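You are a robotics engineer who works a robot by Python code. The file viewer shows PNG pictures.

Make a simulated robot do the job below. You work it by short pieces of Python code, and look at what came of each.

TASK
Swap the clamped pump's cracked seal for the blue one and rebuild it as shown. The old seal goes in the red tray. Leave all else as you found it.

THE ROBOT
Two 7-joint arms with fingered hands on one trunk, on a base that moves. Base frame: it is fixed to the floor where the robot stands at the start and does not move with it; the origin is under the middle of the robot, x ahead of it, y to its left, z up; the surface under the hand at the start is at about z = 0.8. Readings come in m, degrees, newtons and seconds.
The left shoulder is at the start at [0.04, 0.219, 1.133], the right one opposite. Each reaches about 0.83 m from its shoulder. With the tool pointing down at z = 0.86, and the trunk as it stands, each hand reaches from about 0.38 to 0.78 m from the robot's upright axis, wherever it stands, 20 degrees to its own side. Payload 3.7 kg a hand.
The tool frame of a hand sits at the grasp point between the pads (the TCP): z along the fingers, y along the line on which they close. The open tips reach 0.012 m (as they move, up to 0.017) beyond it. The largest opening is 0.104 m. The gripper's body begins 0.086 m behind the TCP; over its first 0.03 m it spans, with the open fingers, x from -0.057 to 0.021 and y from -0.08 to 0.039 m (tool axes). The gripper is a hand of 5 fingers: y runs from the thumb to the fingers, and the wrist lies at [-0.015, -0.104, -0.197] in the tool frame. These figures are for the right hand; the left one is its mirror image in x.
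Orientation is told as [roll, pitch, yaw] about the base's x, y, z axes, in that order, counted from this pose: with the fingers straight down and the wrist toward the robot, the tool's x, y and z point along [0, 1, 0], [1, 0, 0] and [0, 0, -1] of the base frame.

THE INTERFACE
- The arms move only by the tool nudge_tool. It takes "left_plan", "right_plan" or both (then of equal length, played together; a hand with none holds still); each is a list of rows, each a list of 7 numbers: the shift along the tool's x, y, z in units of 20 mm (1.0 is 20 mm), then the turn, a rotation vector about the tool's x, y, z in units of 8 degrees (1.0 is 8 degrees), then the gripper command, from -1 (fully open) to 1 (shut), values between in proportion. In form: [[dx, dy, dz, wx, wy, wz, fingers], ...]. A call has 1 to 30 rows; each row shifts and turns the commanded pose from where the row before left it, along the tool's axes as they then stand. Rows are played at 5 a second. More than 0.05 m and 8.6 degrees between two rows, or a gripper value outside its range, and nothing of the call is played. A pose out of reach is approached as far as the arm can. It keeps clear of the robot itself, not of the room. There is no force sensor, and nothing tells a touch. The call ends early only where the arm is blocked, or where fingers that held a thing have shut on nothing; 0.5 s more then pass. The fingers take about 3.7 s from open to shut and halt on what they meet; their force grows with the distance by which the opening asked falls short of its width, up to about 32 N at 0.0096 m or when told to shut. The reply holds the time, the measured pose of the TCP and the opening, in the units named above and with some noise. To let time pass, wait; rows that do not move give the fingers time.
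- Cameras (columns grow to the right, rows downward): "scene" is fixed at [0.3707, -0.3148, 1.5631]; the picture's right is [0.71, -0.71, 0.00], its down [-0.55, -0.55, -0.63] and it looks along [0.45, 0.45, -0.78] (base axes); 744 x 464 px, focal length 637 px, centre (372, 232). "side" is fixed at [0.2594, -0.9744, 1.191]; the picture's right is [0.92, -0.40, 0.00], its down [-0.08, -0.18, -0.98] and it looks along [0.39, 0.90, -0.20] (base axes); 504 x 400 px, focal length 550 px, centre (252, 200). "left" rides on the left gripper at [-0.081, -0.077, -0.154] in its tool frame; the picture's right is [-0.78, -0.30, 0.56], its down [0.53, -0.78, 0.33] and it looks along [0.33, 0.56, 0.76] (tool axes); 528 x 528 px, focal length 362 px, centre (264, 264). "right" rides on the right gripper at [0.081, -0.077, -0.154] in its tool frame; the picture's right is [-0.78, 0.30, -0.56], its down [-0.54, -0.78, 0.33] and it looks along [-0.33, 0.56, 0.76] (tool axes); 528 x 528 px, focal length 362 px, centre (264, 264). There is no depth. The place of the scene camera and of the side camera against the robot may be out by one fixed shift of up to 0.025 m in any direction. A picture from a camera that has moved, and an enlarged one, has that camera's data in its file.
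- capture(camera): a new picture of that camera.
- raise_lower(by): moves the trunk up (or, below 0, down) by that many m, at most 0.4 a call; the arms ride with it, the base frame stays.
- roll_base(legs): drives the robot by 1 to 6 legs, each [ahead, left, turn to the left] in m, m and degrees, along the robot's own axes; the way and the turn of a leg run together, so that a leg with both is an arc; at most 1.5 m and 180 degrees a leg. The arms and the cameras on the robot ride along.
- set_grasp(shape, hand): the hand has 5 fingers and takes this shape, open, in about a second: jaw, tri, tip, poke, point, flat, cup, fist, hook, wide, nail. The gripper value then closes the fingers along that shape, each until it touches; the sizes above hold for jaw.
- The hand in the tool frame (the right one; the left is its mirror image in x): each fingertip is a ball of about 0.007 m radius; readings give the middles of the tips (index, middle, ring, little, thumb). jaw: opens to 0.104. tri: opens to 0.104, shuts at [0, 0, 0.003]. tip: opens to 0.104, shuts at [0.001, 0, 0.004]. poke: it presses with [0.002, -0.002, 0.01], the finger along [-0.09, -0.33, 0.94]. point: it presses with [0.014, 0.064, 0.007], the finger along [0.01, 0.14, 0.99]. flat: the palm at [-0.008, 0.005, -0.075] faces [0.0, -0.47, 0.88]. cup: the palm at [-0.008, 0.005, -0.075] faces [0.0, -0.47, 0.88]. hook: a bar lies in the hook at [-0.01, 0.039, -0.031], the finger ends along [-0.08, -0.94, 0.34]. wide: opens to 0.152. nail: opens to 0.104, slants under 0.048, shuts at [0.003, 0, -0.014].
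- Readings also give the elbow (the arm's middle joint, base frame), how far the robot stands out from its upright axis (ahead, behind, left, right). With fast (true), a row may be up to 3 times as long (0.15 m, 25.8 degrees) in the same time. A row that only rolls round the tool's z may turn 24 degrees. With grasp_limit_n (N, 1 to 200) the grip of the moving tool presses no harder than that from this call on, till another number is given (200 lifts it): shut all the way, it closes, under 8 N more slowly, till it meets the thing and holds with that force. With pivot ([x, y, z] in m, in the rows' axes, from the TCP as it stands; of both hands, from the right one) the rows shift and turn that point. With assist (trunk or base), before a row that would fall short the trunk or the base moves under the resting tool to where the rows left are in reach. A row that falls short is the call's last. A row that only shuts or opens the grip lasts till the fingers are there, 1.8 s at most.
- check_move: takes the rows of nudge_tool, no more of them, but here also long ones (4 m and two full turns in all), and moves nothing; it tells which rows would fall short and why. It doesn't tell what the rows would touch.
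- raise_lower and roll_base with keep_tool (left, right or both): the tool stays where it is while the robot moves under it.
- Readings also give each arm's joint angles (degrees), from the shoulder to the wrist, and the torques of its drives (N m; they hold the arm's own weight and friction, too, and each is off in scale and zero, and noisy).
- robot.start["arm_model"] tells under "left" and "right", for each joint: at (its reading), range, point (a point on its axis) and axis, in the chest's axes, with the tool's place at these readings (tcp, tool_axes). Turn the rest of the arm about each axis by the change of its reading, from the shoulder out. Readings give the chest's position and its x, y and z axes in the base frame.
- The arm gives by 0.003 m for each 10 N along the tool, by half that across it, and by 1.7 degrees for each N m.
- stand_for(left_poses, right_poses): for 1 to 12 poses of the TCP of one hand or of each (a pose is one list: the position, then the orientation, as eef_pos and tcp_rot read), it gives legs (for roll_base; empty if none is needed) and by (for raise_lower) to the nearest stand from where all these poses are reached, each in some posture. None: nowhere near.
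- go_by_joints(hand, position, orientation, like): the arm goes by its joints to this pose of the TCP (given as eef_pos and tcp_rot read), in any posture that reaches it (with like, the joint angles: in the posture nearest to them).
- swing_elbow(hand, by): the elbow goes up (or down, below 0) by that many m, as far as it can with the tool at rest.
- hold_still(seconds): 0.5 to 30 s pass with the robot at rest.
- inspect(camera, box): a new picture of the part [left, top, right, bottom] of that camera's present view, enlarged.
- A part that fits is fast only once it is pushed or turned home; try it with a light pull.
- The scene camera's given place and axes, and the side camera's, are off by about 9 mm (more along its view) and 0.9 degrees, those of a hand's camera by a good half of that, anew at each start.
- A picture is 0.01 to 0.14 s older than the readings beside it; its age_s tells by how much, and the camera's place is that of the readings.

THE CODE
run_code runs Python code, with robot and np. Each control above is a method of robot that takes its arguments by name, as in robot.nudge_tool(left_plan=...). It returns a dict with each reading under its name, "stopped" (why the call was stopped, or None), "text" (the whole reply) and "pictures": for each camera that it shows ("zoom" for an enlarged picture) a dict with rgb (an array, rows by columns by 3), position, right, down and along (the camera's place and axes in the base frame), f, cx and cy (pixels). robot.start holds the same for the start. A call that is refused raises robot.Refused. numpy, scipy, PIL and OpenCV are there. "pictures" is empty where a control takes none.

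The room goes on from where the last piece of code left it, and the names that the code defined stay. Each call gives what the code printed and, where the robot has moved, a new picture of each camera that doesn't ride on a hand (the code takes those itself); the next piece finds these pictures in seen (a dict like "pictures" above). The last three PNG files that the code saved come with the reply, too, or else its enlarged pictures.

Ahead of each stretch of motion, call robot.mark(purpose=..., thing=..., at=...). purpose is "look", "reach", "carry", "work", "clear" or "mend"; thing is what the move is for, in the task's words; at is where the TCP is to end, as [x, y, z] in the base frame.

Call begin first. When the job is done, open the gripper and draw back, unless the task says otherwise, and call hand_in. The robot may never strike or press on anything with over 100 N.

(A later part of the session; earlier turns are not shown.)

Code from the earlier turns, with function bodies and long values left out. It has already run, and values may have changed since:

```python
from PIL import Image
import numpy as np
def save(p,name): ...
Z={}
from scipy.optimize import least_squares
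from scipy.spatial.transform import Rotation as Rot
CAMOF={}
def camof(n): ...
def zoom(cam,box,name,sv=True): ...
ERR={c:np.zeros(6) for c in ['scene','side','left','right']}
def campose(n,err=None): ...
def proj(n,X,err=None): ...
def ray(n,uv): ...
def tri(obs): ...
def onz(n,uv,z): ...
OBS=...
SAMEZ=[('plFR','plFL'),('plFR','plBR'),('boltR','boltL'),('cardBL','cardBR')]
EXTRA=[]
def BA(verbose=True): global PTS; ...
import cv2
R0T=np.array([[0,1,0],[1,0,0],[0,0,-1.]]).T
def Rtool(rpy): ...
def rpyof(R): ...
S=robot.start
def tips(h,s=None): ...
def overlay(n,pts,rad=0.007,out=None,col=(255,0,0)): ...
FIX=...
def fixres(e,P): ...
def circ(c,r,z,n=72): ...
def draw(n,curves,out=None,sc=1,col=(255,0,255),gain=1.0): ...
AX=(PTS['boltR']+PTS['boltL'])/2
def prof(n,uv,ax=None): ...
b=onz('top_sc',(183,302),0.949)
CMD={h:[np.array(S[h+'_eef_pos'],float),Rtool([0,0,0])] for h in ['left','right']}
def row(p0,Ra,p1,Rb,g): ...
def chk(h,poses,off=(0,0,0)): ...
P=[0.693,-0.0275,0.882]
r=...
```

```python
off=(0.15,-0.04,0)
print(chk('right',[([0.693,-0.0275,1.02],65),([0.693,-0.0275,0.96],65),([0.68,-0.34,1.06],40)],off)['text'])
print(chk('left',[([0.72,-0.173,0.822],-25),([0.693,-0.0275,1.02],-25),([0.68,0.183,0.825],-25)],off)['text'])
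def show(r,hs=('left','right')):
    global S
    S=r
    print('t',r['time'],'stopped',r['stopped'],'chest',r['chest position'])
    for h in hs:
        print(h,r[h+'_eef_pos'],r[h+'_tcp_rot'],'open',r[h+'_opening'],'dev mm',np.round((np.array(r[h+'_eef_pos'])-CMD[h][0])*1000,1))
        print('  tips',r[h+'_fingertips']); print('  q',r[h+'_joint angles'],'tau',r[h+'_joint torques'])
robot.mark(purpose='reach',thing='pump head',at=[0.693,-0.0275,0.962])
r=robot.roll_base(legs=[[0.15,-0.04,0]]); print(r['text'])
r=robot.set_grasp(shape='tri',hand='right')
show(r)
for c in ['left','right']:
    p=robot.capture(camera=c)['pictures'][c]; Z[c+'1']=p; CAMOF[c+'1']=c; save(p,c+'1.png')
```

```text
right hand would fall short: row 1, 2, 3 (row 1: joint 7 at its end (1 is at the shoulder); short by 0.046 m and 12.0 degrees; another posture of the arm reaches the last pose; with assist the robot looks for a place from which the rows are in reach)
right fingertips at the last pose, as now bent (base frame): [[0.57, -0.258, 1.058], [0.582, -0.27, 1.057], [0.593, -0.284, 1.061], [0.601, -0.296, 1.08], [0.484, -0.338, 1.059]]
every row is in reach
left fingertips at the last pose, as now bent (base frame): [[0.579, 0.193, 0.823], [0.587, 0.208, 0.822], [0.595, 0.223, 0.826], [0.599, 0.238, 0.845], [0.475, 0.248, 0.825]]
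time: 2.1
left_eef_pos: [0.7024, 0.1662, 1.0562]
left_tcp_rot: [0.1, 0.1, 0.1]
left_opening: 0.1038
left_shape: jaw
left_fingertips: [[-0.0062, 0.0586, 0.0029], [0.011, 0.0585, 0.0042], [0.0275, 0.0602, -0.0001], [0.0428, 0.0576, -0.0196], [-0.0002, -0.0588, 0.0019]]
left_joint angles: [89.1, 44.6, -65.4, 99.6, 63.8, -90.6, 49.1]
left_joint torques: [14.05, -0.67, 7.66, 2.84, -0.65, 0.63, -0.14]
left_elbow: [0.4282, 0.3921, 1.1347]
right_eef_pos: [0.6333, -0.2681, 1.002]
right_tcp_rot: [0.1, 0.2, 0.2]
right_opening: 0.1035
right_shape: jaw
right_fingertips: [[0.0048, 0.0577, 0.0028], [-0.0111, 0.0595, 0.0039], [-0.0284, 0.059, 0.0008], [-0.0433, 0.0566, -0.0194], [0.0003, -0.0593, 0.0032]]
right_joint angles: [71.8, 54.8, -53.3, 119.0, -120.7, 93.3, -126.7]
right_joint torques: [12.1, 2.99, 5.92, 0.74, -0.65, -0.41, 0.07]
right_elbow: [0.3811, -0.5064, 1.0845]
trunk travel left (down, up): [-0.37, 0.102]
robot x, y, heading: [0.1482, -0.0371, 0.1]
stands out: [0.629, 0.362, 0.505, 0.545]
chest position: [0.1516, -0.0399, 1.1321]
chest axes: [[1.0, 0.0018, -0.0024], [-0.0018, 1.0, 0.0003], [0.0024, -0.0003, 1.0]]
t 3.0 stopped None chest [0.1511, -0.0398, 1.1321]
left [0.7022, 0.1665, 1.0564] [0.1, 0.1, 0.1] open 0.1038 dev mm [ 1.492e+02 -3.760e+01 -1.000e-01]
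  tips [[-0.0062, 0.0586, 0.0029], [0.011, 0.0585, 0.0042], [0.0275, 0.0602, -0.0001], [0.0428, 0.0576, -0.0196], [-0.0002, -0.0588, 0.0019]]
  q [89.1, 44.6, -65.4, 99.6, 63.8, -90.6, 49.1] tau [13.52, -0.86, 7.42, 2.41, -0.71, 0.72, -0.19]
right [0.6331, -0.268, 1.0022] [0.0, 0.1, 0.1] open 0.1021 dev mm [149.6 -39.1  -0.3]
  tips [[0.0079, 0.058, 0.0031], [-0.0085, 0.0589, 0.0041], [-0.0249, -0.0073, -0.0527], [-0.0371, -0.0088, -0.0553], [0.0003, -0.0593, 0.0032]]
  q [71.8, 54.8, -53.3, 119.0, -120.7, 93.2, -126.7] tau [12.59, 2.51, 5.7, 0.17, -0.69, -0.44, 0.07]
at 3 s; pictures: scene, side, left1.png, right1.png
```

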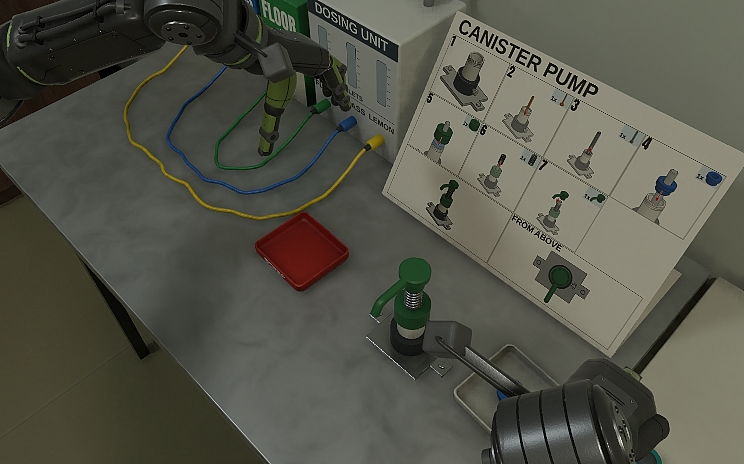

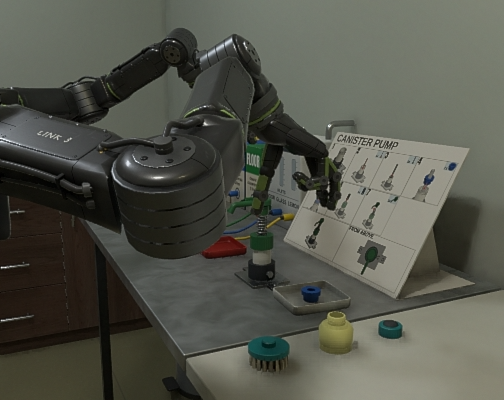

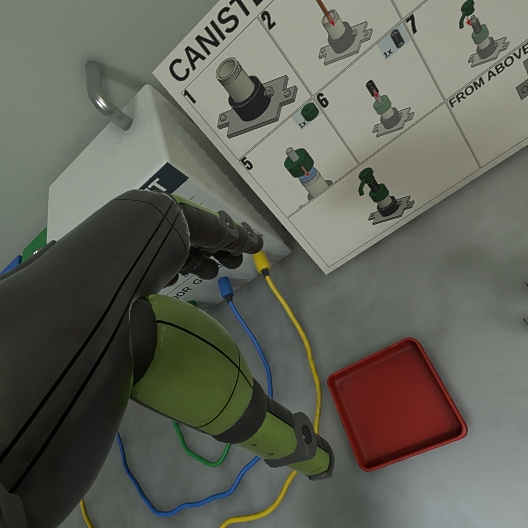

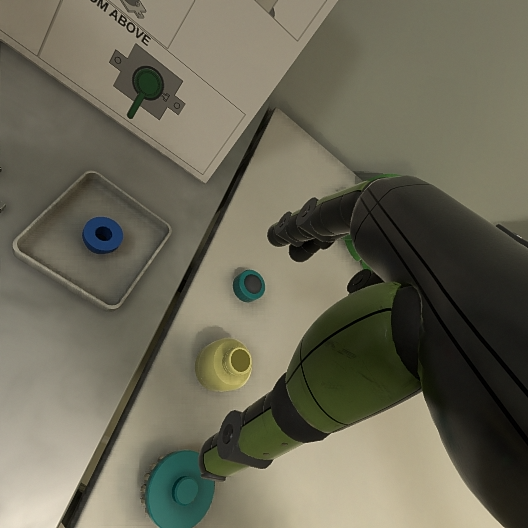

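```python
for h in CMD: CMD[h]=[np.array(S[h+'_eef_pos'],float),Rtool([0,0,0.1])]
# card plane & texture
cp=np.array([PTS[k] for k in ['cardBL','cardBR','cardMR','c5bl','ahL','ahR','div']]); c0=cp.mean(0)
nrm=np.linalg.svd(cp-c0)[2][2]; nrm*=-np.sign(nrm[0])
CU=PTS['cardBR']-PTS['cardBL']; CU-=nrm*(CU@nrm); CU/=np.linalg.norm(CU); CV=np.cross(CU,nrm); CV*=-np.sign(CV[2])
CO=PTS['cardBL']-nrm*((PTS['cardBL']-c0)@nrm)-0.01*CU-0.31*CV
RES=0.0004; W,H=1060,800
gu,gv=np.meshgrid(np.arange(W),np.arange(H)); GRID=CO+gu[...,None]*RES*CU+gv[...,None]*RES*CV
def rectify(n,G=None):
    uv=proj(n,GRID if G is None else G).astype(np.float32)-0.5
    return cv2.remap(np.ascontiguousarray(Z[n]['rgb']),uv[...,0],uv[...,1],cv2.INTER_CUBIC,borderValue=0)
tex=np.zeros((H,W,3),np.uint8)
for i,b in enumerate([[375,0,635,162],[484,60,744,222],[370,120,630,282],[484,200,744,362]]):
    zoom('scene',b,'ct%d'%i,False); t=rectify('ct%d'%i); m=cv2.erode((t.sum(2)>0).astype(np.uint8),np.ones((7,7)))>0; tex[m]=t[m]
Image.fromarray(np.clip(tex*1.6,0,255).astype(np.uint8)).save('tex.png')
for y in (45,55,60,65):
    p0=CMD['right'][0]; q=np.array([0.693,-0.0275,1.01])
    print(y,chk('right',[(p0+(q-p0)*k/8,y*k/8) for k in range(1,9)]+[([0.693,-0.0275,0.96],y)])['text'][:230])
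```

```text
45 every row is in reach
right fingertips at the last pose, as now bent (base frame): [[0.727, 0.02, 0.958], [0.74, 0.008, 0.957], [0.705, -0.05, 1.014], [0.712, -0.06, 1.017], [0.65, -0.069, 0.96]]
55 right hand would fall short: row 8 (row 8: joint 7 at its end (1 is at the shoulder); short by 0.004 m and 1.0 degrees; another posture of the arm reaches the last pose; with assist the robot looks for a place from which the rows 
60 right hand would fall short: row 8 (row 8: joint 7 at its end (1 is at the shoulder); short by 0.027 m and 6.0 degrees; another posture of the arm reaches the last pose; with assist the robot looks for a place from which the rows 
65 right hand would fall short: row 7, 8 (row 7: joint 7 at its end (1 is at the shoulder); short by 0.015 m and 4.0 degrees; another posture of the arm reaches the last pose; with assist the robot looks for a place from which the ro
at 3 s; pictures: scene, side, tex.png
```

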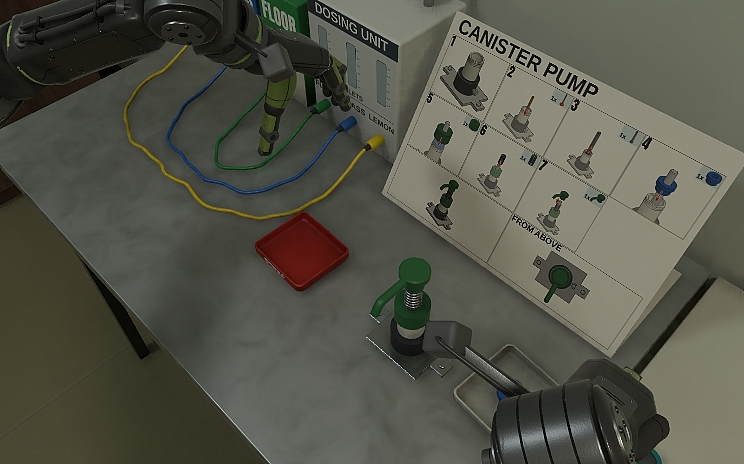

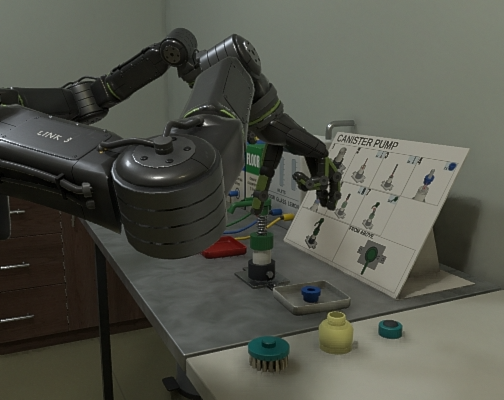

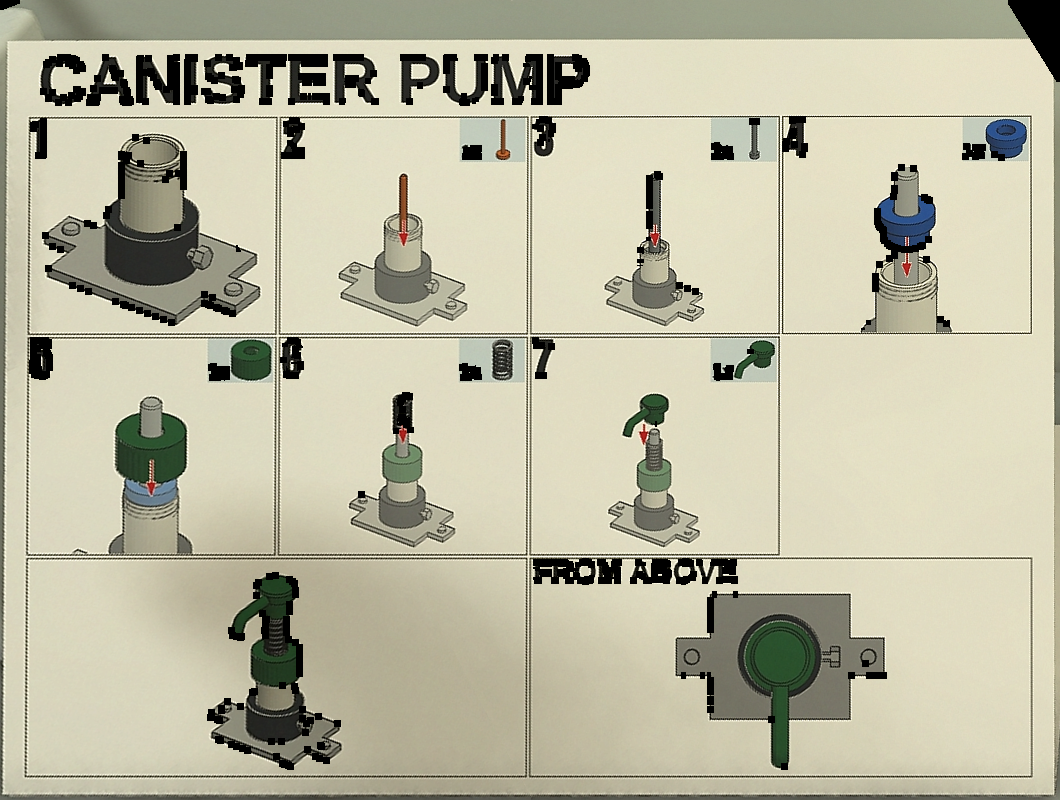

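```python
def valid(n,G=None):
    uv=proj(n,GRID if G is None else G); h,w=Z[n]['rgb'].shape[:2]
    return (uv[...,0]>2)&(uv[...,0]<w-2)&(uv[...,1]>2)&(uv[...,1]<h-2)
tex=np.zeros((H,W,3),np.uint8)
for i in range(4):
    t=rectify('ct%d'%i); m=valid('ct%d'%i); tex[m]=t[m]
def gray(t): return cv2.GaussianBlur(cv2.cvtColor(t,cv2.COLOR_RGB2GRAY).astype(np.float32),(0,0),1.5)
TG=gray(tex)
KP=[(70,85),(300,85),(560,85),(75,230),(230,290),(290,140),(510,145),(770,140),(1000,140),(435,295),(680,300),(905,215),(45,355),(265,358),(515,358),(755,358),(150,420),(425,520),(680,520),(265,605),(235,720),(320,745),(560,570),(700,655),(860,657),(780,735),(528,760),(1015,572),(1015,760),(42,760)]
def match_card(n,thr=0.85,hw=24,sr=18):
    g=gray(rectify(n)); m=valid(n); k=0
    gp=np.pad(g,60,mode='edge')
    for i,(u,v) in enumerate(KP):
        if not m[max(v-hw-8,0):v+hw+9,max(u-hw-8,0):u+hw+9].all(): continue
        T=TG[v-hw:v+hw+1,u-hw:u+hw+1]; I=gp[60+v-hw-sr:60+v+hw+sr+1,60+u-hw-sr:60+u+hw+sr+1]
        s=cv2.matchTemplate(I,T,cv2.TM_CCOEFF_NORMED); _,mx,_,(a,b)=cv2.minMaxLoc(s)
        if mx<thr or a in(0,2*sr) or b in(0,2*sr): continue
        da=0.5*(s[b,a-1]-s[b,a+1])/(s[b,a-1]-2*s[b,a]+s[b,a+1]); db=0.5*(s[b-1,a]-s[b+1,a])/(s[b-1,a]-2*s[b,a]+s[b+1,a])
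        X=CO+(u+a+da-sr)*RES*CU+(v+b+db-sr)*RES*CV
        OBS.setdefault('k%d'%i,[]).append((n,tuple(proj(n,X)))); k+=1
    return k
zoom('left',[150,0,450,300],'card_l1',False); zoom('right',[0,0,270,270],'card_r1',False)
for n in ['ct0','ct1','ct2','ct3','card_sd','card_r0','card_l0','pump_l0','card_l1','card_r1']: print(n,match_card(n))
def BA(verbose=True):
    global PTS
    names=[n for n in OBS if len({tuple(np.round(Z[p]['position'],2)) for p,_ in OBS[n]})>1]; cams=list(ERR)
    pics=sorted({p for n in names for p,_ in OBS[n]})
    idx={p:[(i,uv) for i,n in enumerate(names) for q,uv in OBS[n] if q==p] for p in pics}
    I={p:np.array([i for i,_ in idx[p]]) for p in pics}; UV={p:np.array([uv for _,uv in idx[p]],float) for p in pics}
    hp=[p for p in pics if camof(p) in('left','right')]
    N=len(names)
    x0=np.concatenate([np.concatenate([ERR[c] for c in cams]),np.zeros(3)]+[tri(OBS[n]) for n in names]+[np.zeros(6*len(hp))])
    R0={c:campose(n,{k:np.zeros(6) for k in cams})[1] for c,n in [('scene','pump_sc'),('side','pump_sd')]}
    def res(x):
        e={c:x[6*i:6*i+6] for i,c in enumerate(cams)}; sh=x[24:27]; X=x[27:27+3*N].reshape(-1,3); P=dict(zip(names,X)); J=x[27+3*N:].reshape(-1,6); r=[]
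        for p in pics:
            ee=e if p not in hp else {camof(p):e[camof(p)]+J[hp.index(p)]}
            r.append(((proj(p,X[I[p]],ee)-UV[p])/0.6).ravel())
        r.append((J/np.array([0.0004]*3+[np.radians(0.07)]*3)).ravel())
        for c in cams:
            if c in R0: r+=[(R0[c]@e[c][:3]-sh)/0.008,e[c][3:]/np.radians(0.6)]
            else: r+=[e[c][:3]/0.004,e[c][3:]/np.radians(0.35)]
        r.append(sh/0.012); r.append(np.array([(P[a][2]-P[b][2])/0.0003 for a,b in SAMEZ]))
        for f in EXTRA: r.append(np.array(f(e,P)))
        return np.concatenate(r)
    s=least_squares(res,x0,x_scale=0.01,loss='soft_l1',f_scale=2,max_nfev=40)
    ERR.update({c:s.x[6*i:6*i+6] for i,c in enumerate(cams)}); PTS=dict(zip(names,s.x[27:27+3*N].reshape(-1,3)))
    sd=np.sqrt(np.diag(np.linalg.inv(s.jac.T@s.jac)))
    print('rms',np.sqrt(np.mean(s.fun**2)),'fix',np.round(fixres(ERR,PTS),1))
    for c in cams: print(c,np.round(ERR[c][:3]*1000,1),np.round(np.degrees(ERR[c][3:]),2))
    for i,n in enumerate(names):
        if n in('boltR','boltL','plFR','seal','head','rod'): print(n,np.round(PTS[n],4),np.round(sd[27+3*i:30+3*i]*1000,1))
    print('AX',(PTS['boltR']+PTS['boltL'])/2)
BA()
zoom('scene',[240,85,364,162],'lh_sc1'); overlay('lh_sc1',tips('left'))
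zoom('side',[245,150,350,233],'rh_sd1'); overlay('rh_sd1',tips('right'))
```

```text
ct0 11
ct1 9
ct2 12
ct3 7
card_sd 30
card_r0 4
card_l0 10
pump_l0 5
card_l1 13
card_r1 6
rms 0.3700444837115582 fix [-0.1 -0.1 -0.1 -0.4  0.6  0.4 -0.2  0.1 -0.5  0.6 -0.2 -0.9 -0.4  0.6]
scene [-13.5   5.2   2.4] [ 0.23 -0.88 -0.45]
side [-6.5 14.2  5.1] [-0.21  0.2   0.24]
left [-2.9  1.5  1.2] [ 0.15 -0.16 -0.13]
right [1.8 3.9 7.4] [ 0.19 -0.11  0.15]
boltR [ 0.6944 -0.0841  0.8076] [1.1 1.1 1.5]
boltL [0.692  0.03   0.8076] [1.1 1.1 1.5]
plFR [ 0.6546 -0.0725  0.8045] [1.1 1.1 1.4]
seal [ 0.7218 -0.1725  0.8227] [1.1 1.2 1.4]
head [ 0.6935 -0.0265  0.9615] [1.  1.1 1.2]
AX [ 0.69319094 -0.02708831  0.80756847]
at 3 s; pictures: lh_sc1.png, rh_sd1.png
```

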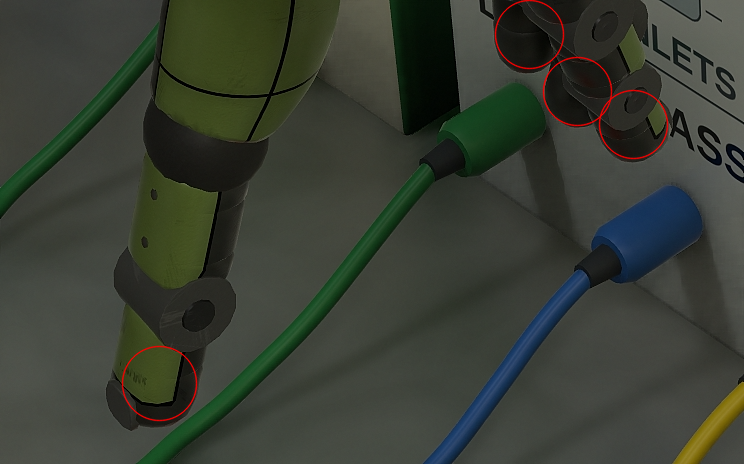

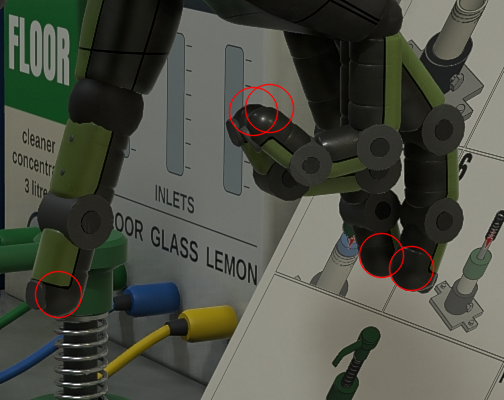

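```python
from scipy.interpolate import PchipInterpolator
def G(op): return float(np.clip(1-2*op/0.104,-1,1))
GR={'left':-1.0,'right':-1.0}
def mkposes(h,wps,step=0.035,astep=7.5,n=None,blend=0.03,ease=True):
    """wps: list of (pos, rpy or yaw). Rounded-corner path, eased."""
    p0,Ra=CMD[h]
    K=[np.r_[p0,rpyof(Ra)]]+[np.r_[p,([0,0,y] if np.isscalar(y) else y)] for p,y in wps]
    K=np.array(K,float); pts=[K[0]]
    for i in range(1,len(K)-1):
        a,b,c=K[i-1:i+2]; la=np.linalg.norm((b-a)[:3]); lc=np.linalg.norm((c-b)[:3])
        bl=blend if np.isscalar(blend) else blend[i-1]
        bi,bo=(bl,bl) if np.isscalar(bl) else bl
        A=b+(a-b)*min(0.5,bi/max(la,1e-6)); C=b+(c-b)*min(0.5,bo/max(lc,1e-6))
        for t in np.linspace(0,1,12): pts.append((1-t)**2*A+2*t*(1-t)*b+t*t*C)
    pts.append(K[-1]); pts=np.array(pts); d=np.diff(pts,axis=0)
    s=np.r_[0,np.cumsum(np.maximum(np.linalg.norm(d[:,:3],axis=1)/step,np.linalg.norm(d[:,3:],axis=1)/astep)+1e-9)]
    if n is None: n=int(np.ceil(s[-1]+(1.5 if ease else 0)))
    w=np.ones(n)
    if ease and n>=3: w[0]=w[-1]=0.45
    if ease and n>=5: w[1]=w[-2]=0.85
    u=np.cumsum(w)/w.sum()*s[-1]
    Q=np.stack([np.interp(u,s,pts[:,k]) for k in range(6)],1)
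    return [(q[:3],Rtool(q[3:])) for q in Q]
def torows(h,poses,g):
    p,R=CMD[h]; rows=[]
    for i,(q,Rb) in enumerate(poses):
        rows.append([float(v) for v in row(p,R,q,Rb,g if np.isscalar(g) else g[i])]); p,R=q,Rb
    return rows
LOG=[]
def play(plans,quiet=False,**kw):
    """plans: {hand:(poses,g)}"""
    n=max(len(v[0]) for v in plans.values()); args={}
    for h,(poses,g) in plans.items():
        g=GR[h] if g is None else g
        g=[g]*len(poses) if np.isscalar(g) else list(g)
        g=g+[g[-1]]*(n-len(poses)); poses=list(poses)+[poses[-1]]*(n-len(poses))
        args[h+'_plan']=torows(h,poses,g)
    r=robot.nudge_tool(**args,**kw)
    for h,(poses,g) in plans.items():
        CMD[h]=[np.array(poses[-1][0]),poses[-1][1]]; GR[h]=args[h+'_plan'][-1][6]
    LOG.append(r); show(r,() if quiet else tuple(plans))
    ex=[k for k in r if k not in robot.start]
    if ex: print({k:r[k] for k in ex})
    if r['stopped']: print(r['text'])
    return r
def go(h,wps,g=None,kw={},**k): return play({h:(mkposes(h,wps,**k),g)},**kw)
def test(h,poses): return robot.check_move(**{h+'_plan':torows(h,poses,GR[h])})['text'].split('\n')[0]
AX=np.array([0.6934,-0.0269,0])
def at(z,ax=None): 
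    a=AX if ax is None else ax; return np.array([a[0],a[1],z])
def cap(c,name,sv=True):
    p=robot.capture(camera=c)['pictures'][c]; Z[name]=p; CAMOF[name]=c
    if sv: save(p,name+'.png')
    return p
def zat(cam,X,name,mag=6,sv=True):
    cap(cam,'_t',False); u,v=proj('_t',X); h,w=Z['_t']['rgb'].shape[:2]; a,b=w/mag/2,h/mag/2
    u=np.clip(u,a,w-a); v=np.clip(v,b,h-b)
    return zoom(cam,[u-a,v-b,u+a,v+b],name,sv)
ps=mkposes('right',[(at(0.995),47)]); print(test('right',ps),len(ps))
robot.mark(purpose='reach',thing='pump head',at=[0.693,-0.027,0.962])
r=play({'right':(ps,G(0.060))}); print(r['pictures'].keys())
cap('right','right2'); zat('side',at(0.96),'h_sd',5); overlay('h_sd',tips('right'))
zat('right',at(0.95),'h_r',2.5); draw('h_r',[circ(AX,0.019,0.9595),circ(AX,0.023,0.890)])
```

```text
every row is in reach 9
t 5.9 stopped None chest [0.1532, -0.0396, 1.1323]
right [0.6928, -0.0285, 0.9954] [0.1, -0.1, 47.1] open 0.0609 dev mm [-0.6 -1.6  0.4]
  tips [[0.0077, 0.0366, 0.0044], [-0.0091, 0.0372, 0.0044], [-0.0245, -0.0069, -0.0555], [-0.0356, -0.008, -0.0616], [0.0005, -0.0382, 0.0023]]
  q [78.1, 19.4, -60.8, 87.8, -112.9, 78.3, -165.4] tau [17.25, 0.66, 5.75, 1.61, -0.17, -0.67, 0.1]
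{"right joints allow a turn about the tool's z of": [140.0, 0.0]}
dict_keys([])
at 6 s; pictures: scene, side, right2.png, h_sd.png, h_r.png
```

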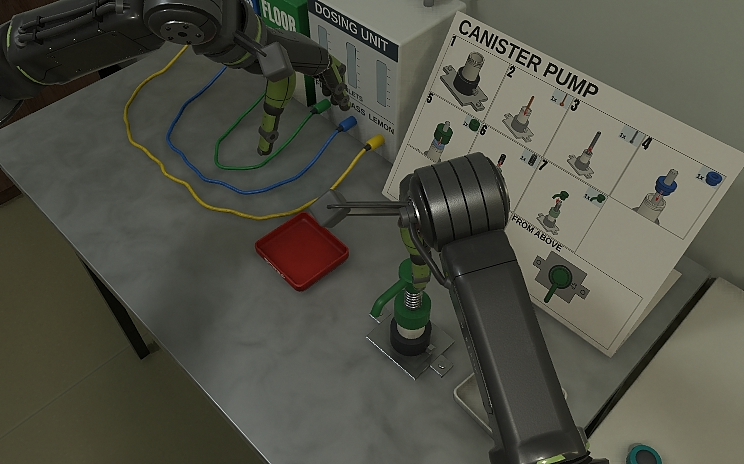

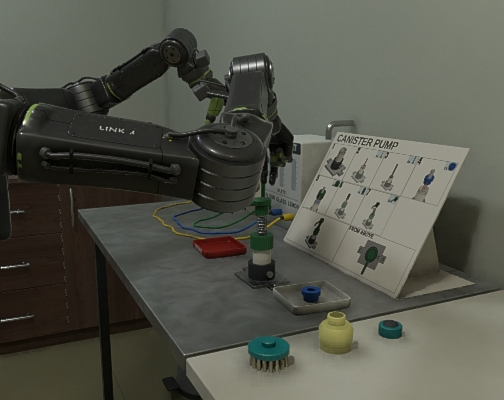

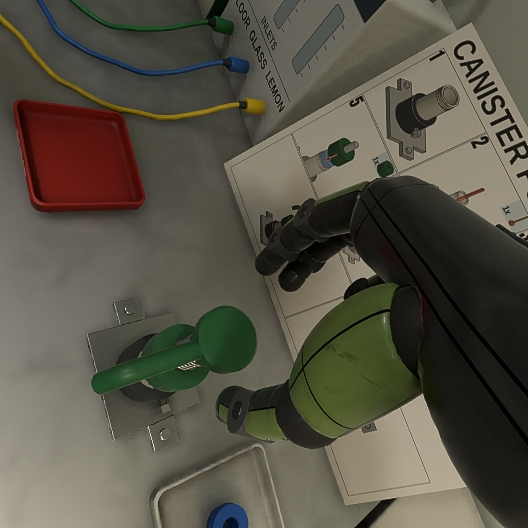

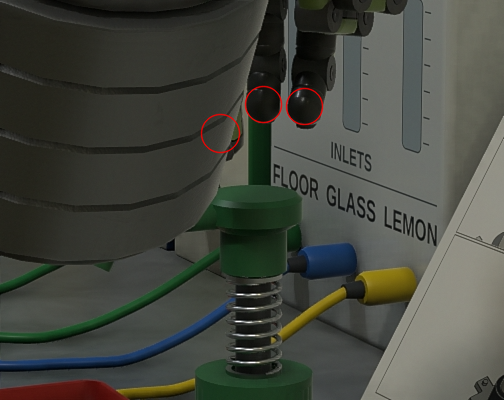

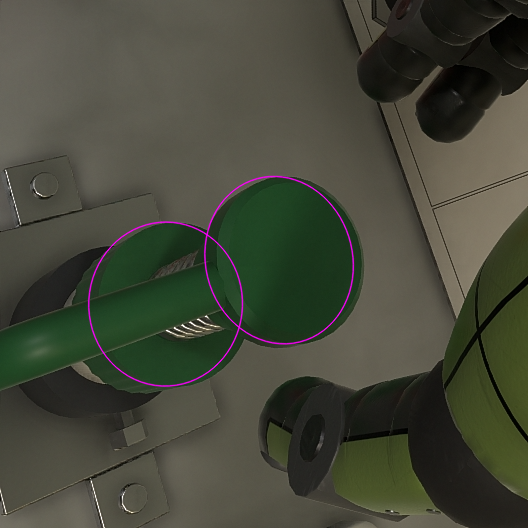

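```python
OBS['boltL'].append(('h_r',(44,185))); OBS['boltR'].append(('h_r',(130.5,498))); OBS['head'].append(('h_r',(286.5,262.5)))
zoom('right',[215,20,500,305],'card_r2',False); print(match_card('card_r2'))
T=tips('right'); FIX+= [('h_sd',T[0],(263,104),0.001),('h_sd',T[1],(305,107),0.001),('h_r',T[0],(388,72),0.001),('h_r',T[1],(447,112),0.001)]
BA()
for i in range(4): print(cap('right','_t',False)['position'])
zat('right',PTS['seal'],'s_r2',4)
```

```text
7
rms 0.4234902523192821 fix [-0.5 -0.8 -0.6 -0.9  0.7  0.1  0.3 -0.2 -0.   0.4 -0.4 -0.7  0.1  1.
  0.3 -0.2 -0.  -0.6 -1.2  1.3 -1.4  0.7]
scene [-14.3   9.4   4.8] [ 0.5  -0.82 -0.41]
side [-9.7 15.6  8.5] [-0.14  0.35  0.21]
left [-2.5  1.4  2. ] [ 0.22 -0.22 -0.03]
right [1.5 2.9 7.2] [ 0.06 -0.2   0.27]
boltR [ 0.6942 -0.0837  0.8078] [0.7 0.7 0.8]
boltL [0.6923 0.0303 0.8078] [0.7 0.7 0.9]
plFR [ 0.6546 -0.0721  0.8047] [0.7 0.6 0.8]
seal [ 0.7212 -0.1719  0.8229] [0.8 0.7 0.8]
head [ 0.6928 -0.027   0.9614] [0.6 0.6 0.6]
AX [ 0.69327021 -0.02672029  0.80778314]
[ 0.583  -0.0301  1.15  ]
[ 0.583  -0.0301  1.15  ]
[ 0.583  -0.0301  1.15  ]
[ 0.583  -0.0301  1.15  ]
at 6 s; pictures: s_r2.png
```

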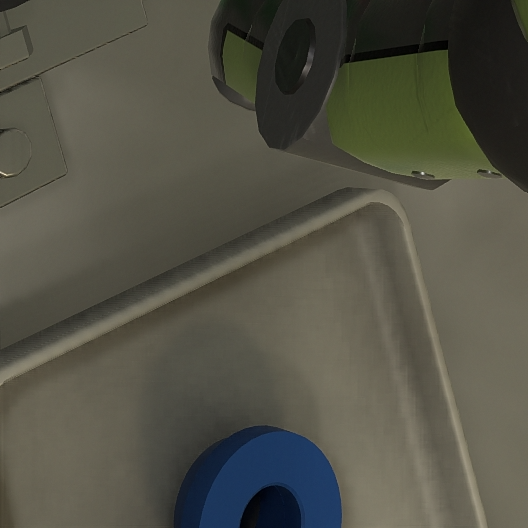

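```python
AX=np.array([0.693,-0.0269,0])
def sync(h,k=1.0): CMD[h][0]=CMD[h][0]+k*(np.array(S[h+'_eef_pos'])-CMD[h][0])
def grip(h,g,n=1,**kw): return play({h:([tuple(CMD[h])]*n,g)},**kw)
sync('right',0.8)
go('right',[(at(0.959),47)],G(0.050),step=0.02)
zat('side',at(0.94),'h_sd',5); overlay('h_sd',tips('right'))
zat('right',at(0.955),'h_r3',2.5); draw('h_r3',[circ(AX,0.019,0.9595)])
```

```text
t 7.1 stopped None chest [0.1532, -0.0396, 1.1323]
right [0.6934, -0.0259, 0.9595] [0.1, 0.0, 47.1] open 0.0503 dev mm [0.4 1.  0.5]
  tips [[0.0081, 0.0317, 0.0036], [-0.009, 0.0317, 0.0036], [-0.0245, -0.0079, -0.055], [-0.0368, -0.008, -0.0611], [-0.0003, -0.0335, 0.0033]]
  q [74.7, 19.9, -62.9, 88.6, -115.4, 74.8, -165.2] tau [16.6, 0.74, 5.85, 1.64, -0.14, -0.83, 0.08]
{"right joints allow a turn about the tool's z of": [140.0, 0.0]}
at 7 s; pictures: scene, side, h_sd.png, h_r3.png
```

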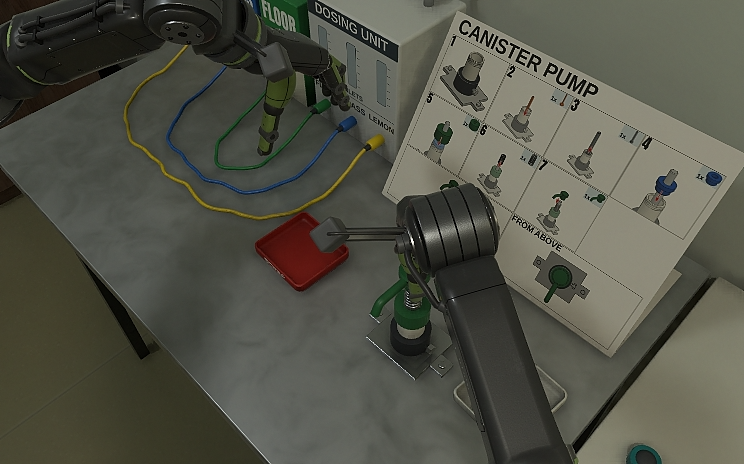

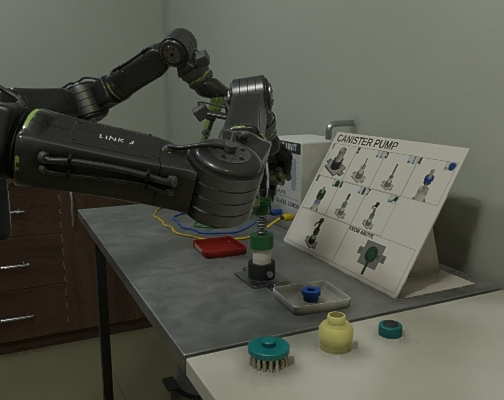

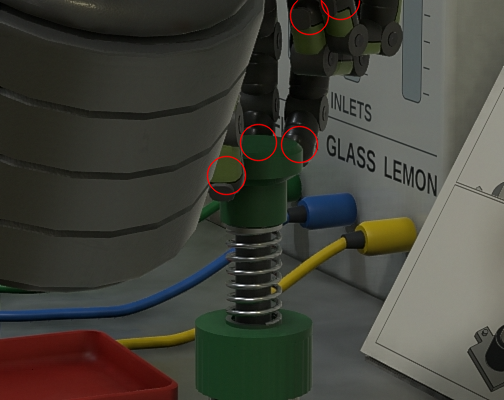

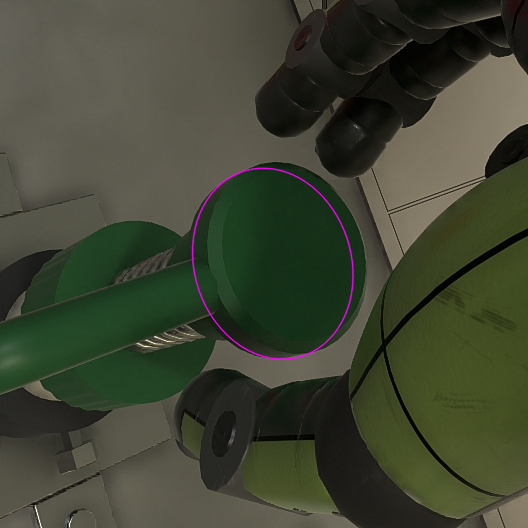

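```python
cs=[circ(AX,0.019,0.9595),circ(AX,0.019,0.952),circ(AX,0.023,0.890),circ(AX,0.023,0.8637)]
draw('h_r3',cs,gain=1.6,sc=1.5); draw('h_sd',cs,gain=1.6,sc=2); draw('h_r',cs+[circ(PTS[k],0.005,PTS[k][2]) for k in('boltL','boltR')],gain=1.6,sc=1.5)
print(Z['h_r3']['position'],Z['h_r3']['along'],Z['h_r']['position'],Z['h_r']['along'])
for k in ('head','boltL','boltR'): print(k,[(p,np.round(proj(p,PTS[k])-uv,1)) for p,uv in OBS[k]])
```

```text
[ 0.582  -0.027   1.1154] [ 0.6218  0.1802 -0.7622] [ 0.583  -0.0301  1.15  ] [ 0.6198  0.1813 -0.7635]
head [('top_sc', array([0.2, 0.4])), ('top_sd', array([-0.6, -0. ])), ('h_r', array([ 0.9, -3.3]))]
boltL [('pump_r0', array([0.3, 0.2])), ('pump_l0', array([-0.4, -0.1])), ('h_r', array([-0.4, -1.7]))]
boltR [('pump_sc', array([-0.2,  0. ])), ('pump_r0', array([-0.4,  0.4])), ('seal_sd', array([ 0.5, -0.2])), ('h_r', array([ 0.1, -1.8]))]
at 7 s; pictures: h_r3.png, h_sd.png, h_r.png
```

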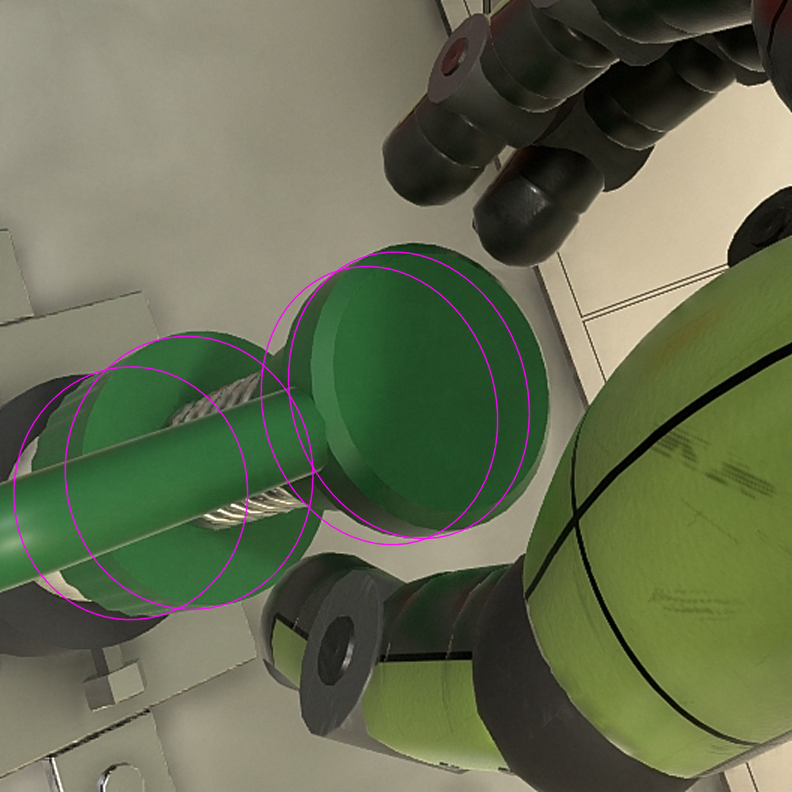

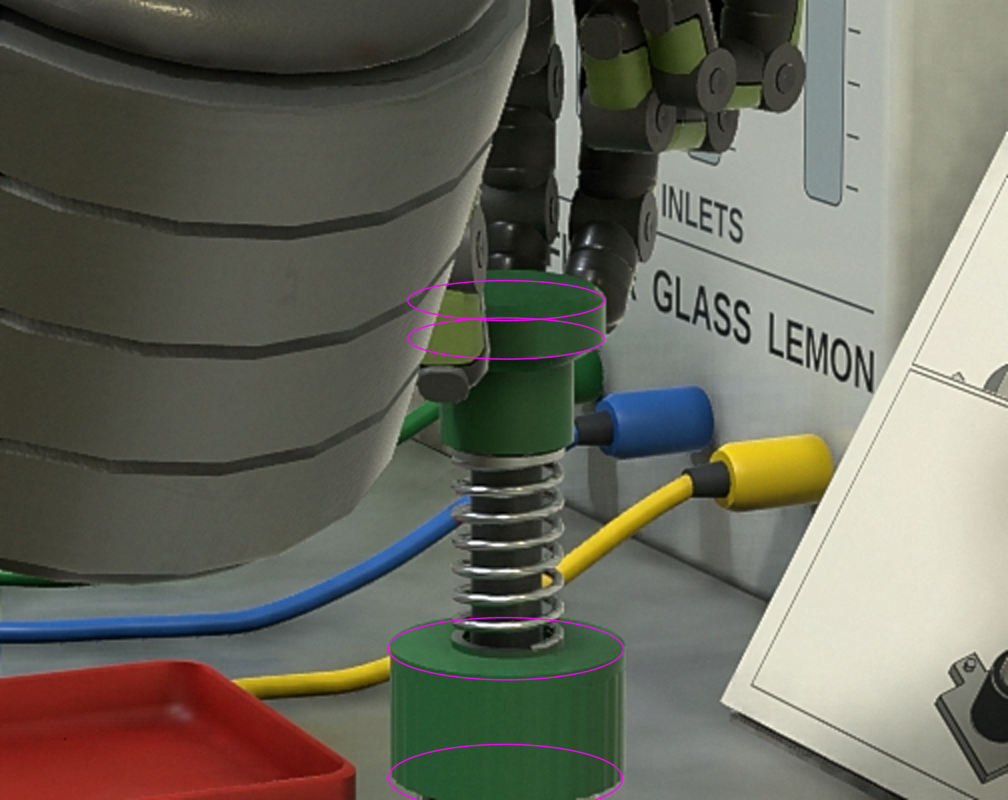

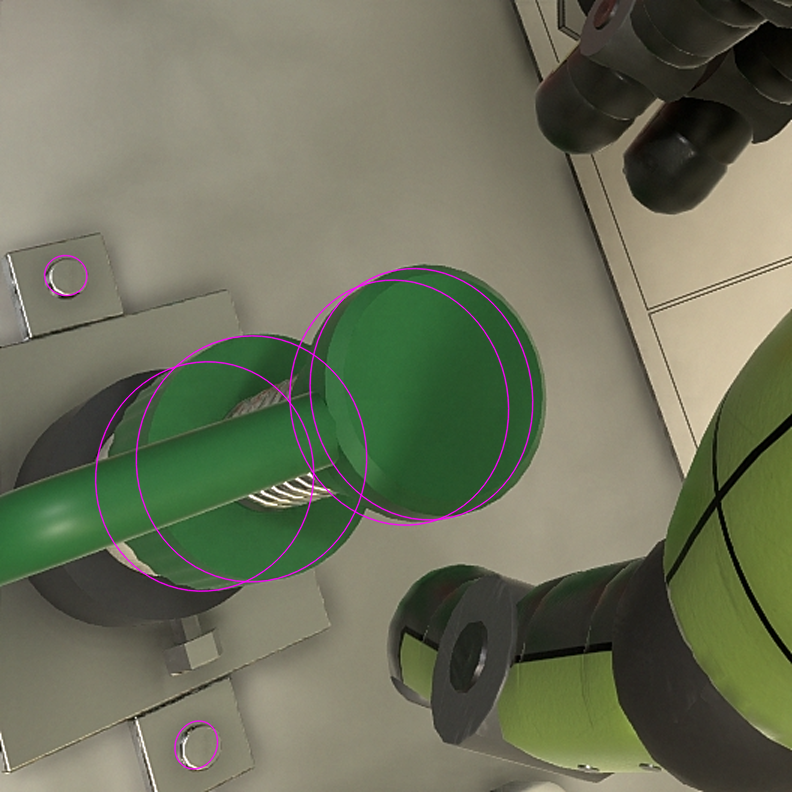

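```python
grip('right',1.0)
zat('side',at(0.94),'h_sd4',5); zat('right',at(0.955),'h_r4',2.5)
```

```text
t 8.8 stopped None chest [0.1532, -0.0396, 1.1323]
right [0.6933, -0.0259, 0.9596] [0.1, 0.0, 47.1] open 0.0273 dev mm [0.3 1.  0.6]
  tips [[0.0088, 0.02, 0.0039], [-0.0089, 0.0222, 0.0025], [-0.0256, -0.0082, -0.0598], [-0.0361, -0.0076, -0.0656], [-0.0003, -0.0234, 0.0031]]
  q [74.7, 19.9, -62.9, 88.6, -115.4, 74.8, -165.2] tau [16.93, 0.05, 5.96, 1.68, -0.27, -0.75, 0.05]
{"right joints allow a turn about the tool's z of": [140.0, 0.0]}
at 9 s; pictures: scene, side, h_sd4.png, h_r4.png
```

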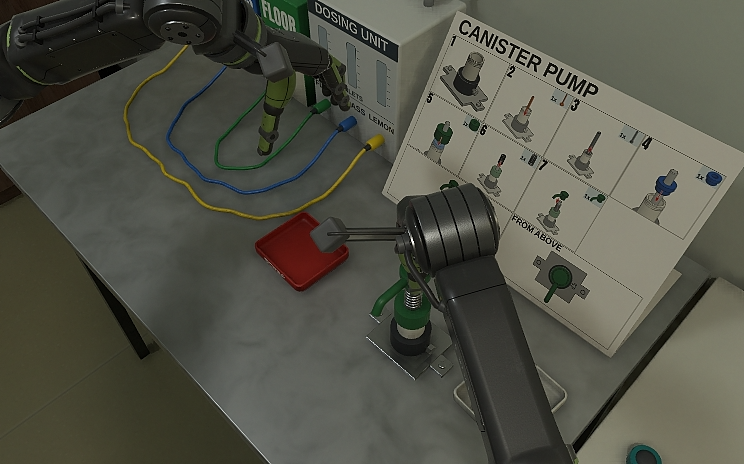

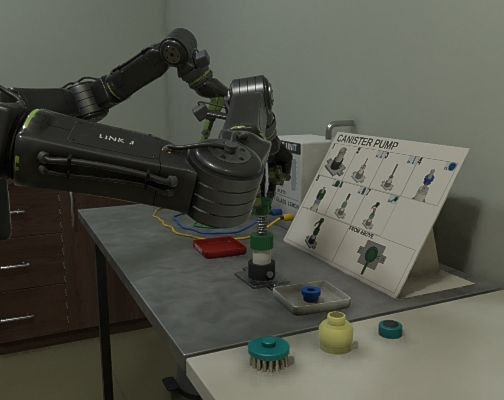

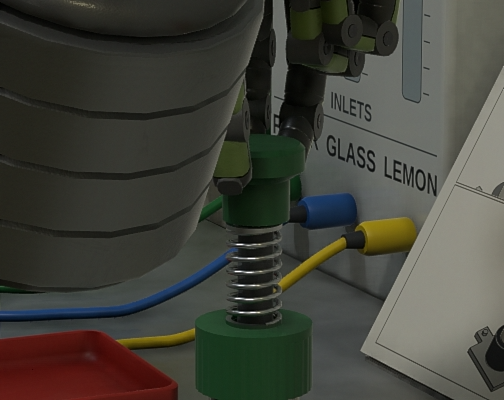

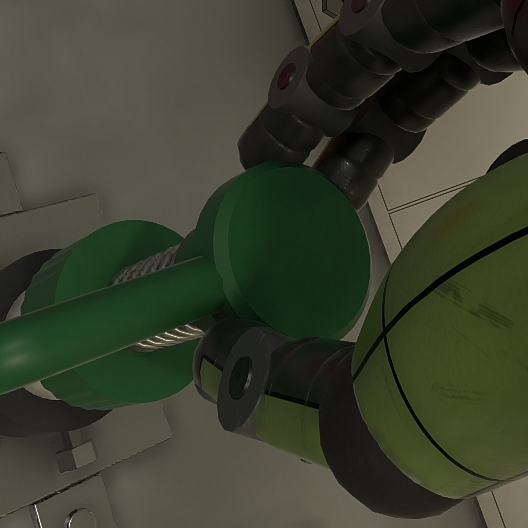

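```python
HEADCMD=[CMD['right'][0].copy(),CMD['right'][1].copy()]
robot.mark(purpose='work',thing='pump head',at=[0.693,-0.027,1.0])
go('right',[(at(0.973),47)],1.0,step=0.004)
zat('side',at(0.94),'h_sd5',5); zat('right',at(0.969),'h_r5',2.5)
```

```text
t 10.6 stopped None chest [0.1533, -0.0396, 1.1323]
right [0.693, -0.0249, 0.9747] [0.1, 0.0, 47.1] open 0.0252 dev mm [0.  2.  1.7]
  tips [[0.0081, 0.0203, 0.0039], [-0.0101, 0.0215, 0.003], [-0.0246, -0.0041, -0.0661], [-0.0371, -0.0048, -0.0707], [0.0004, -0.0229, 0.0027]]
  q [76.2, 19.7, -62.4, 88.6, -114.4, 76.1, -164.9] tau [17.37, -0.36, 6.15, 1.51, -0.22, -0.69, 0.06]
{"right joints allow a turn about the tool's z of": [140.0, 0.0]}
at 11 s; pictures: scene, side, h_sd5.png, h_r5.png
```

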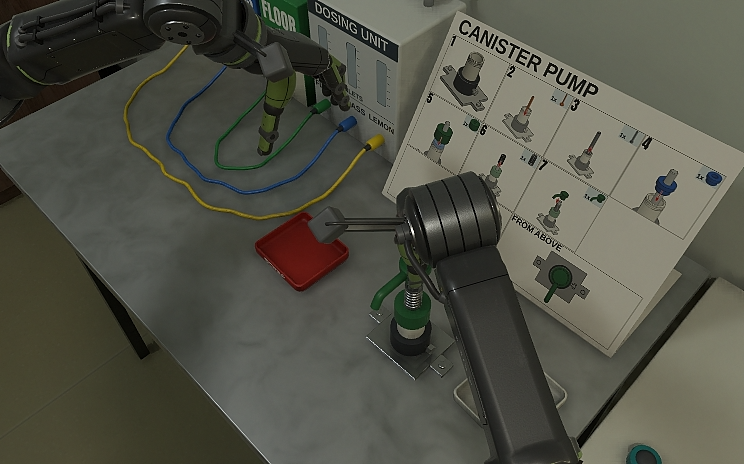

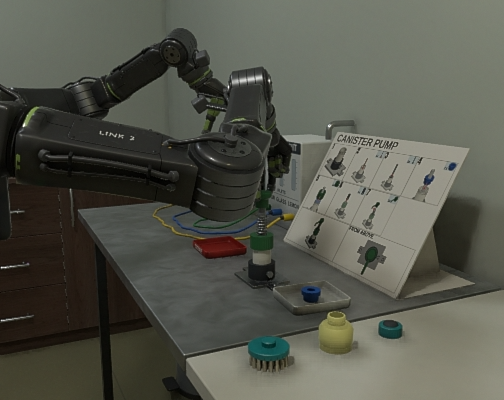

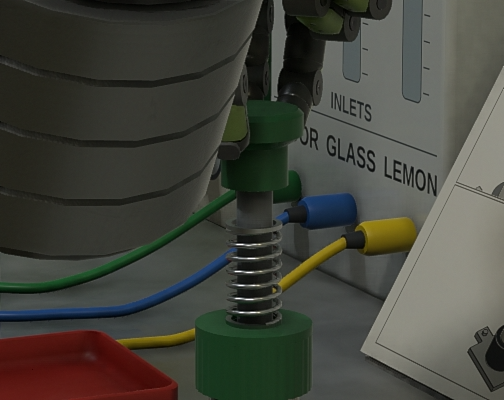

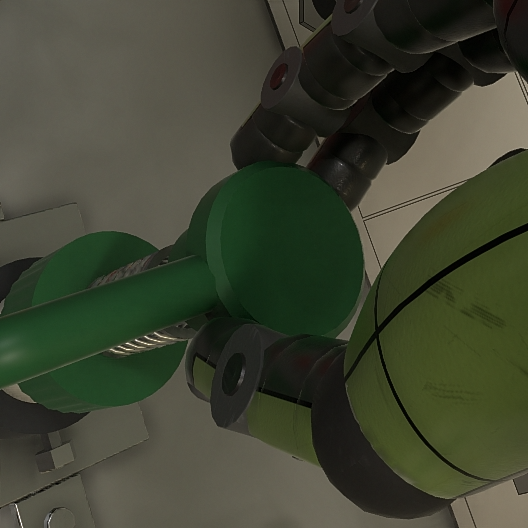

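```python
go('right',[(at(0.997),47)],1.0,step=0.007)
zat('side',at(0.95),'h_sd6',5); zat('right',at(0.99),'h_r6',2.5)
```

```text
t 12.0 stopped None chest [0.1538, -0.038, 1.1313]
right [0.6938, -0.0255, 0.9964] [0.1, -0.1, 47.2] open 0.0246 dev mm [ 0.8  1.4 -0.6]
  tips [[0.0081, 0.0203, 0.0039], [-0.0096, 0.0218, 0.0039], [-0.0246, -0.0041, -0.0661], [-0.0371, -0.0048, -0.0707], [-0.0003, -0.0226, 0.0029]]
  q [78.6, 19.4, -61.5, 88.2, -112.6, 77.9, -164.8] tau [19.6, 0.13, 8.07, 1.92, -0.26, -1.11, 0.14]
{"right joints allow a turn about the tool's z of": [140.0, 0.0]}
at 12 s; pictures: scene, side, h_sd6.png, h_r6.png
```

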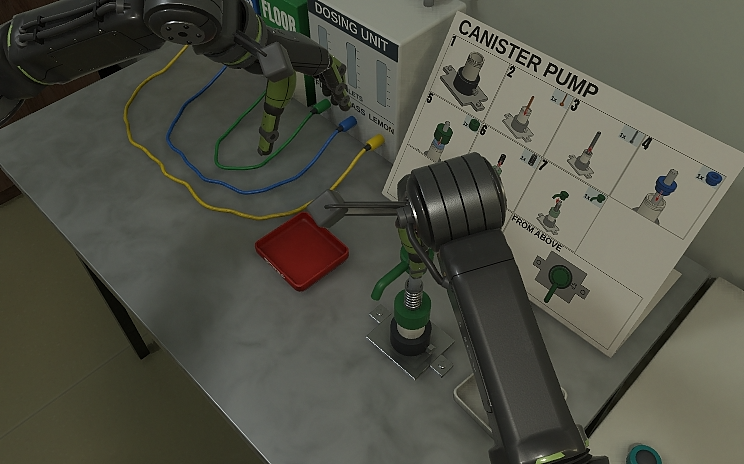

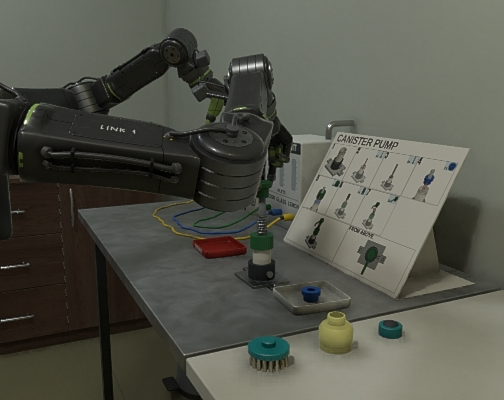

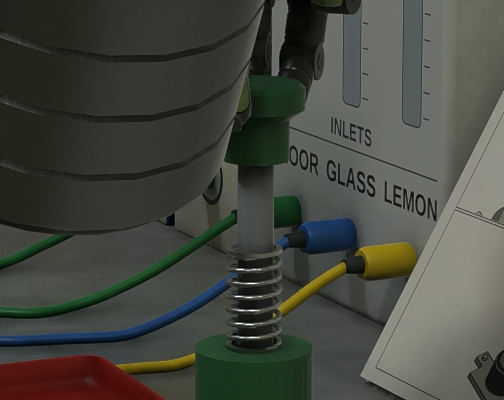

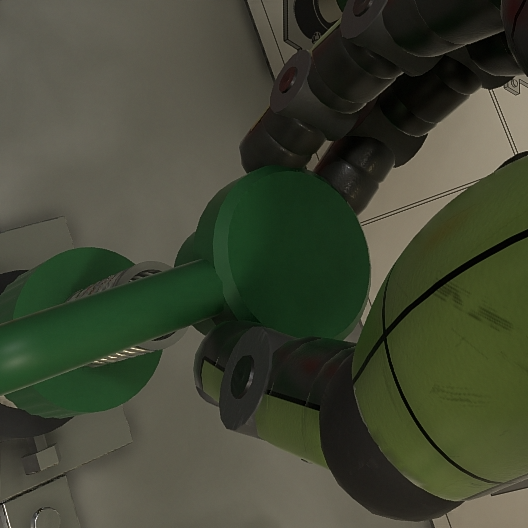

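```python
print(test('right',mkposes('right',[(at(1.03),47)],step=0.007)))
robot.mark(purpose='work',thing='pump head',at=[0.693,-0.027,1.025])
go('right',[(at(1.007),47)],1.0,step=0.003)
zat('side',at(0.96),'h_sd7',5); zat('right',at(1.0),'h_r7',2.5)
```

```text
every row is in reach
t 13.2 stopped None chest [0.1523, -0.038, 1.1324]
right [0.6935, -0.0261, 1.0083] [0.1, -0.1, 47.1] open 0.0246 dev mm [0.5 0.8 1.3]
  tips [[0.0081, 0.0203, 0.0039], [-0.0096, 0.0218, 0.0039], [-0.0246, -0.0041, -0.0661], [-0.0371, -0.0048, -0.0707], [-0.0024, -0.0227, 0.0028]]
  q [80.0, 18.9, -61.0, 87.2, -111.6, 78.9, -165.0] tau [16.69, -0.45, 6.28, 1.08, -0.14, -0.66, 0.03]
{"right joints allow a turn about the tool's z of": [140.0, 0.0]}
at 13 s; pictures: scene, side, h_sd7.png, h_r7.png
```

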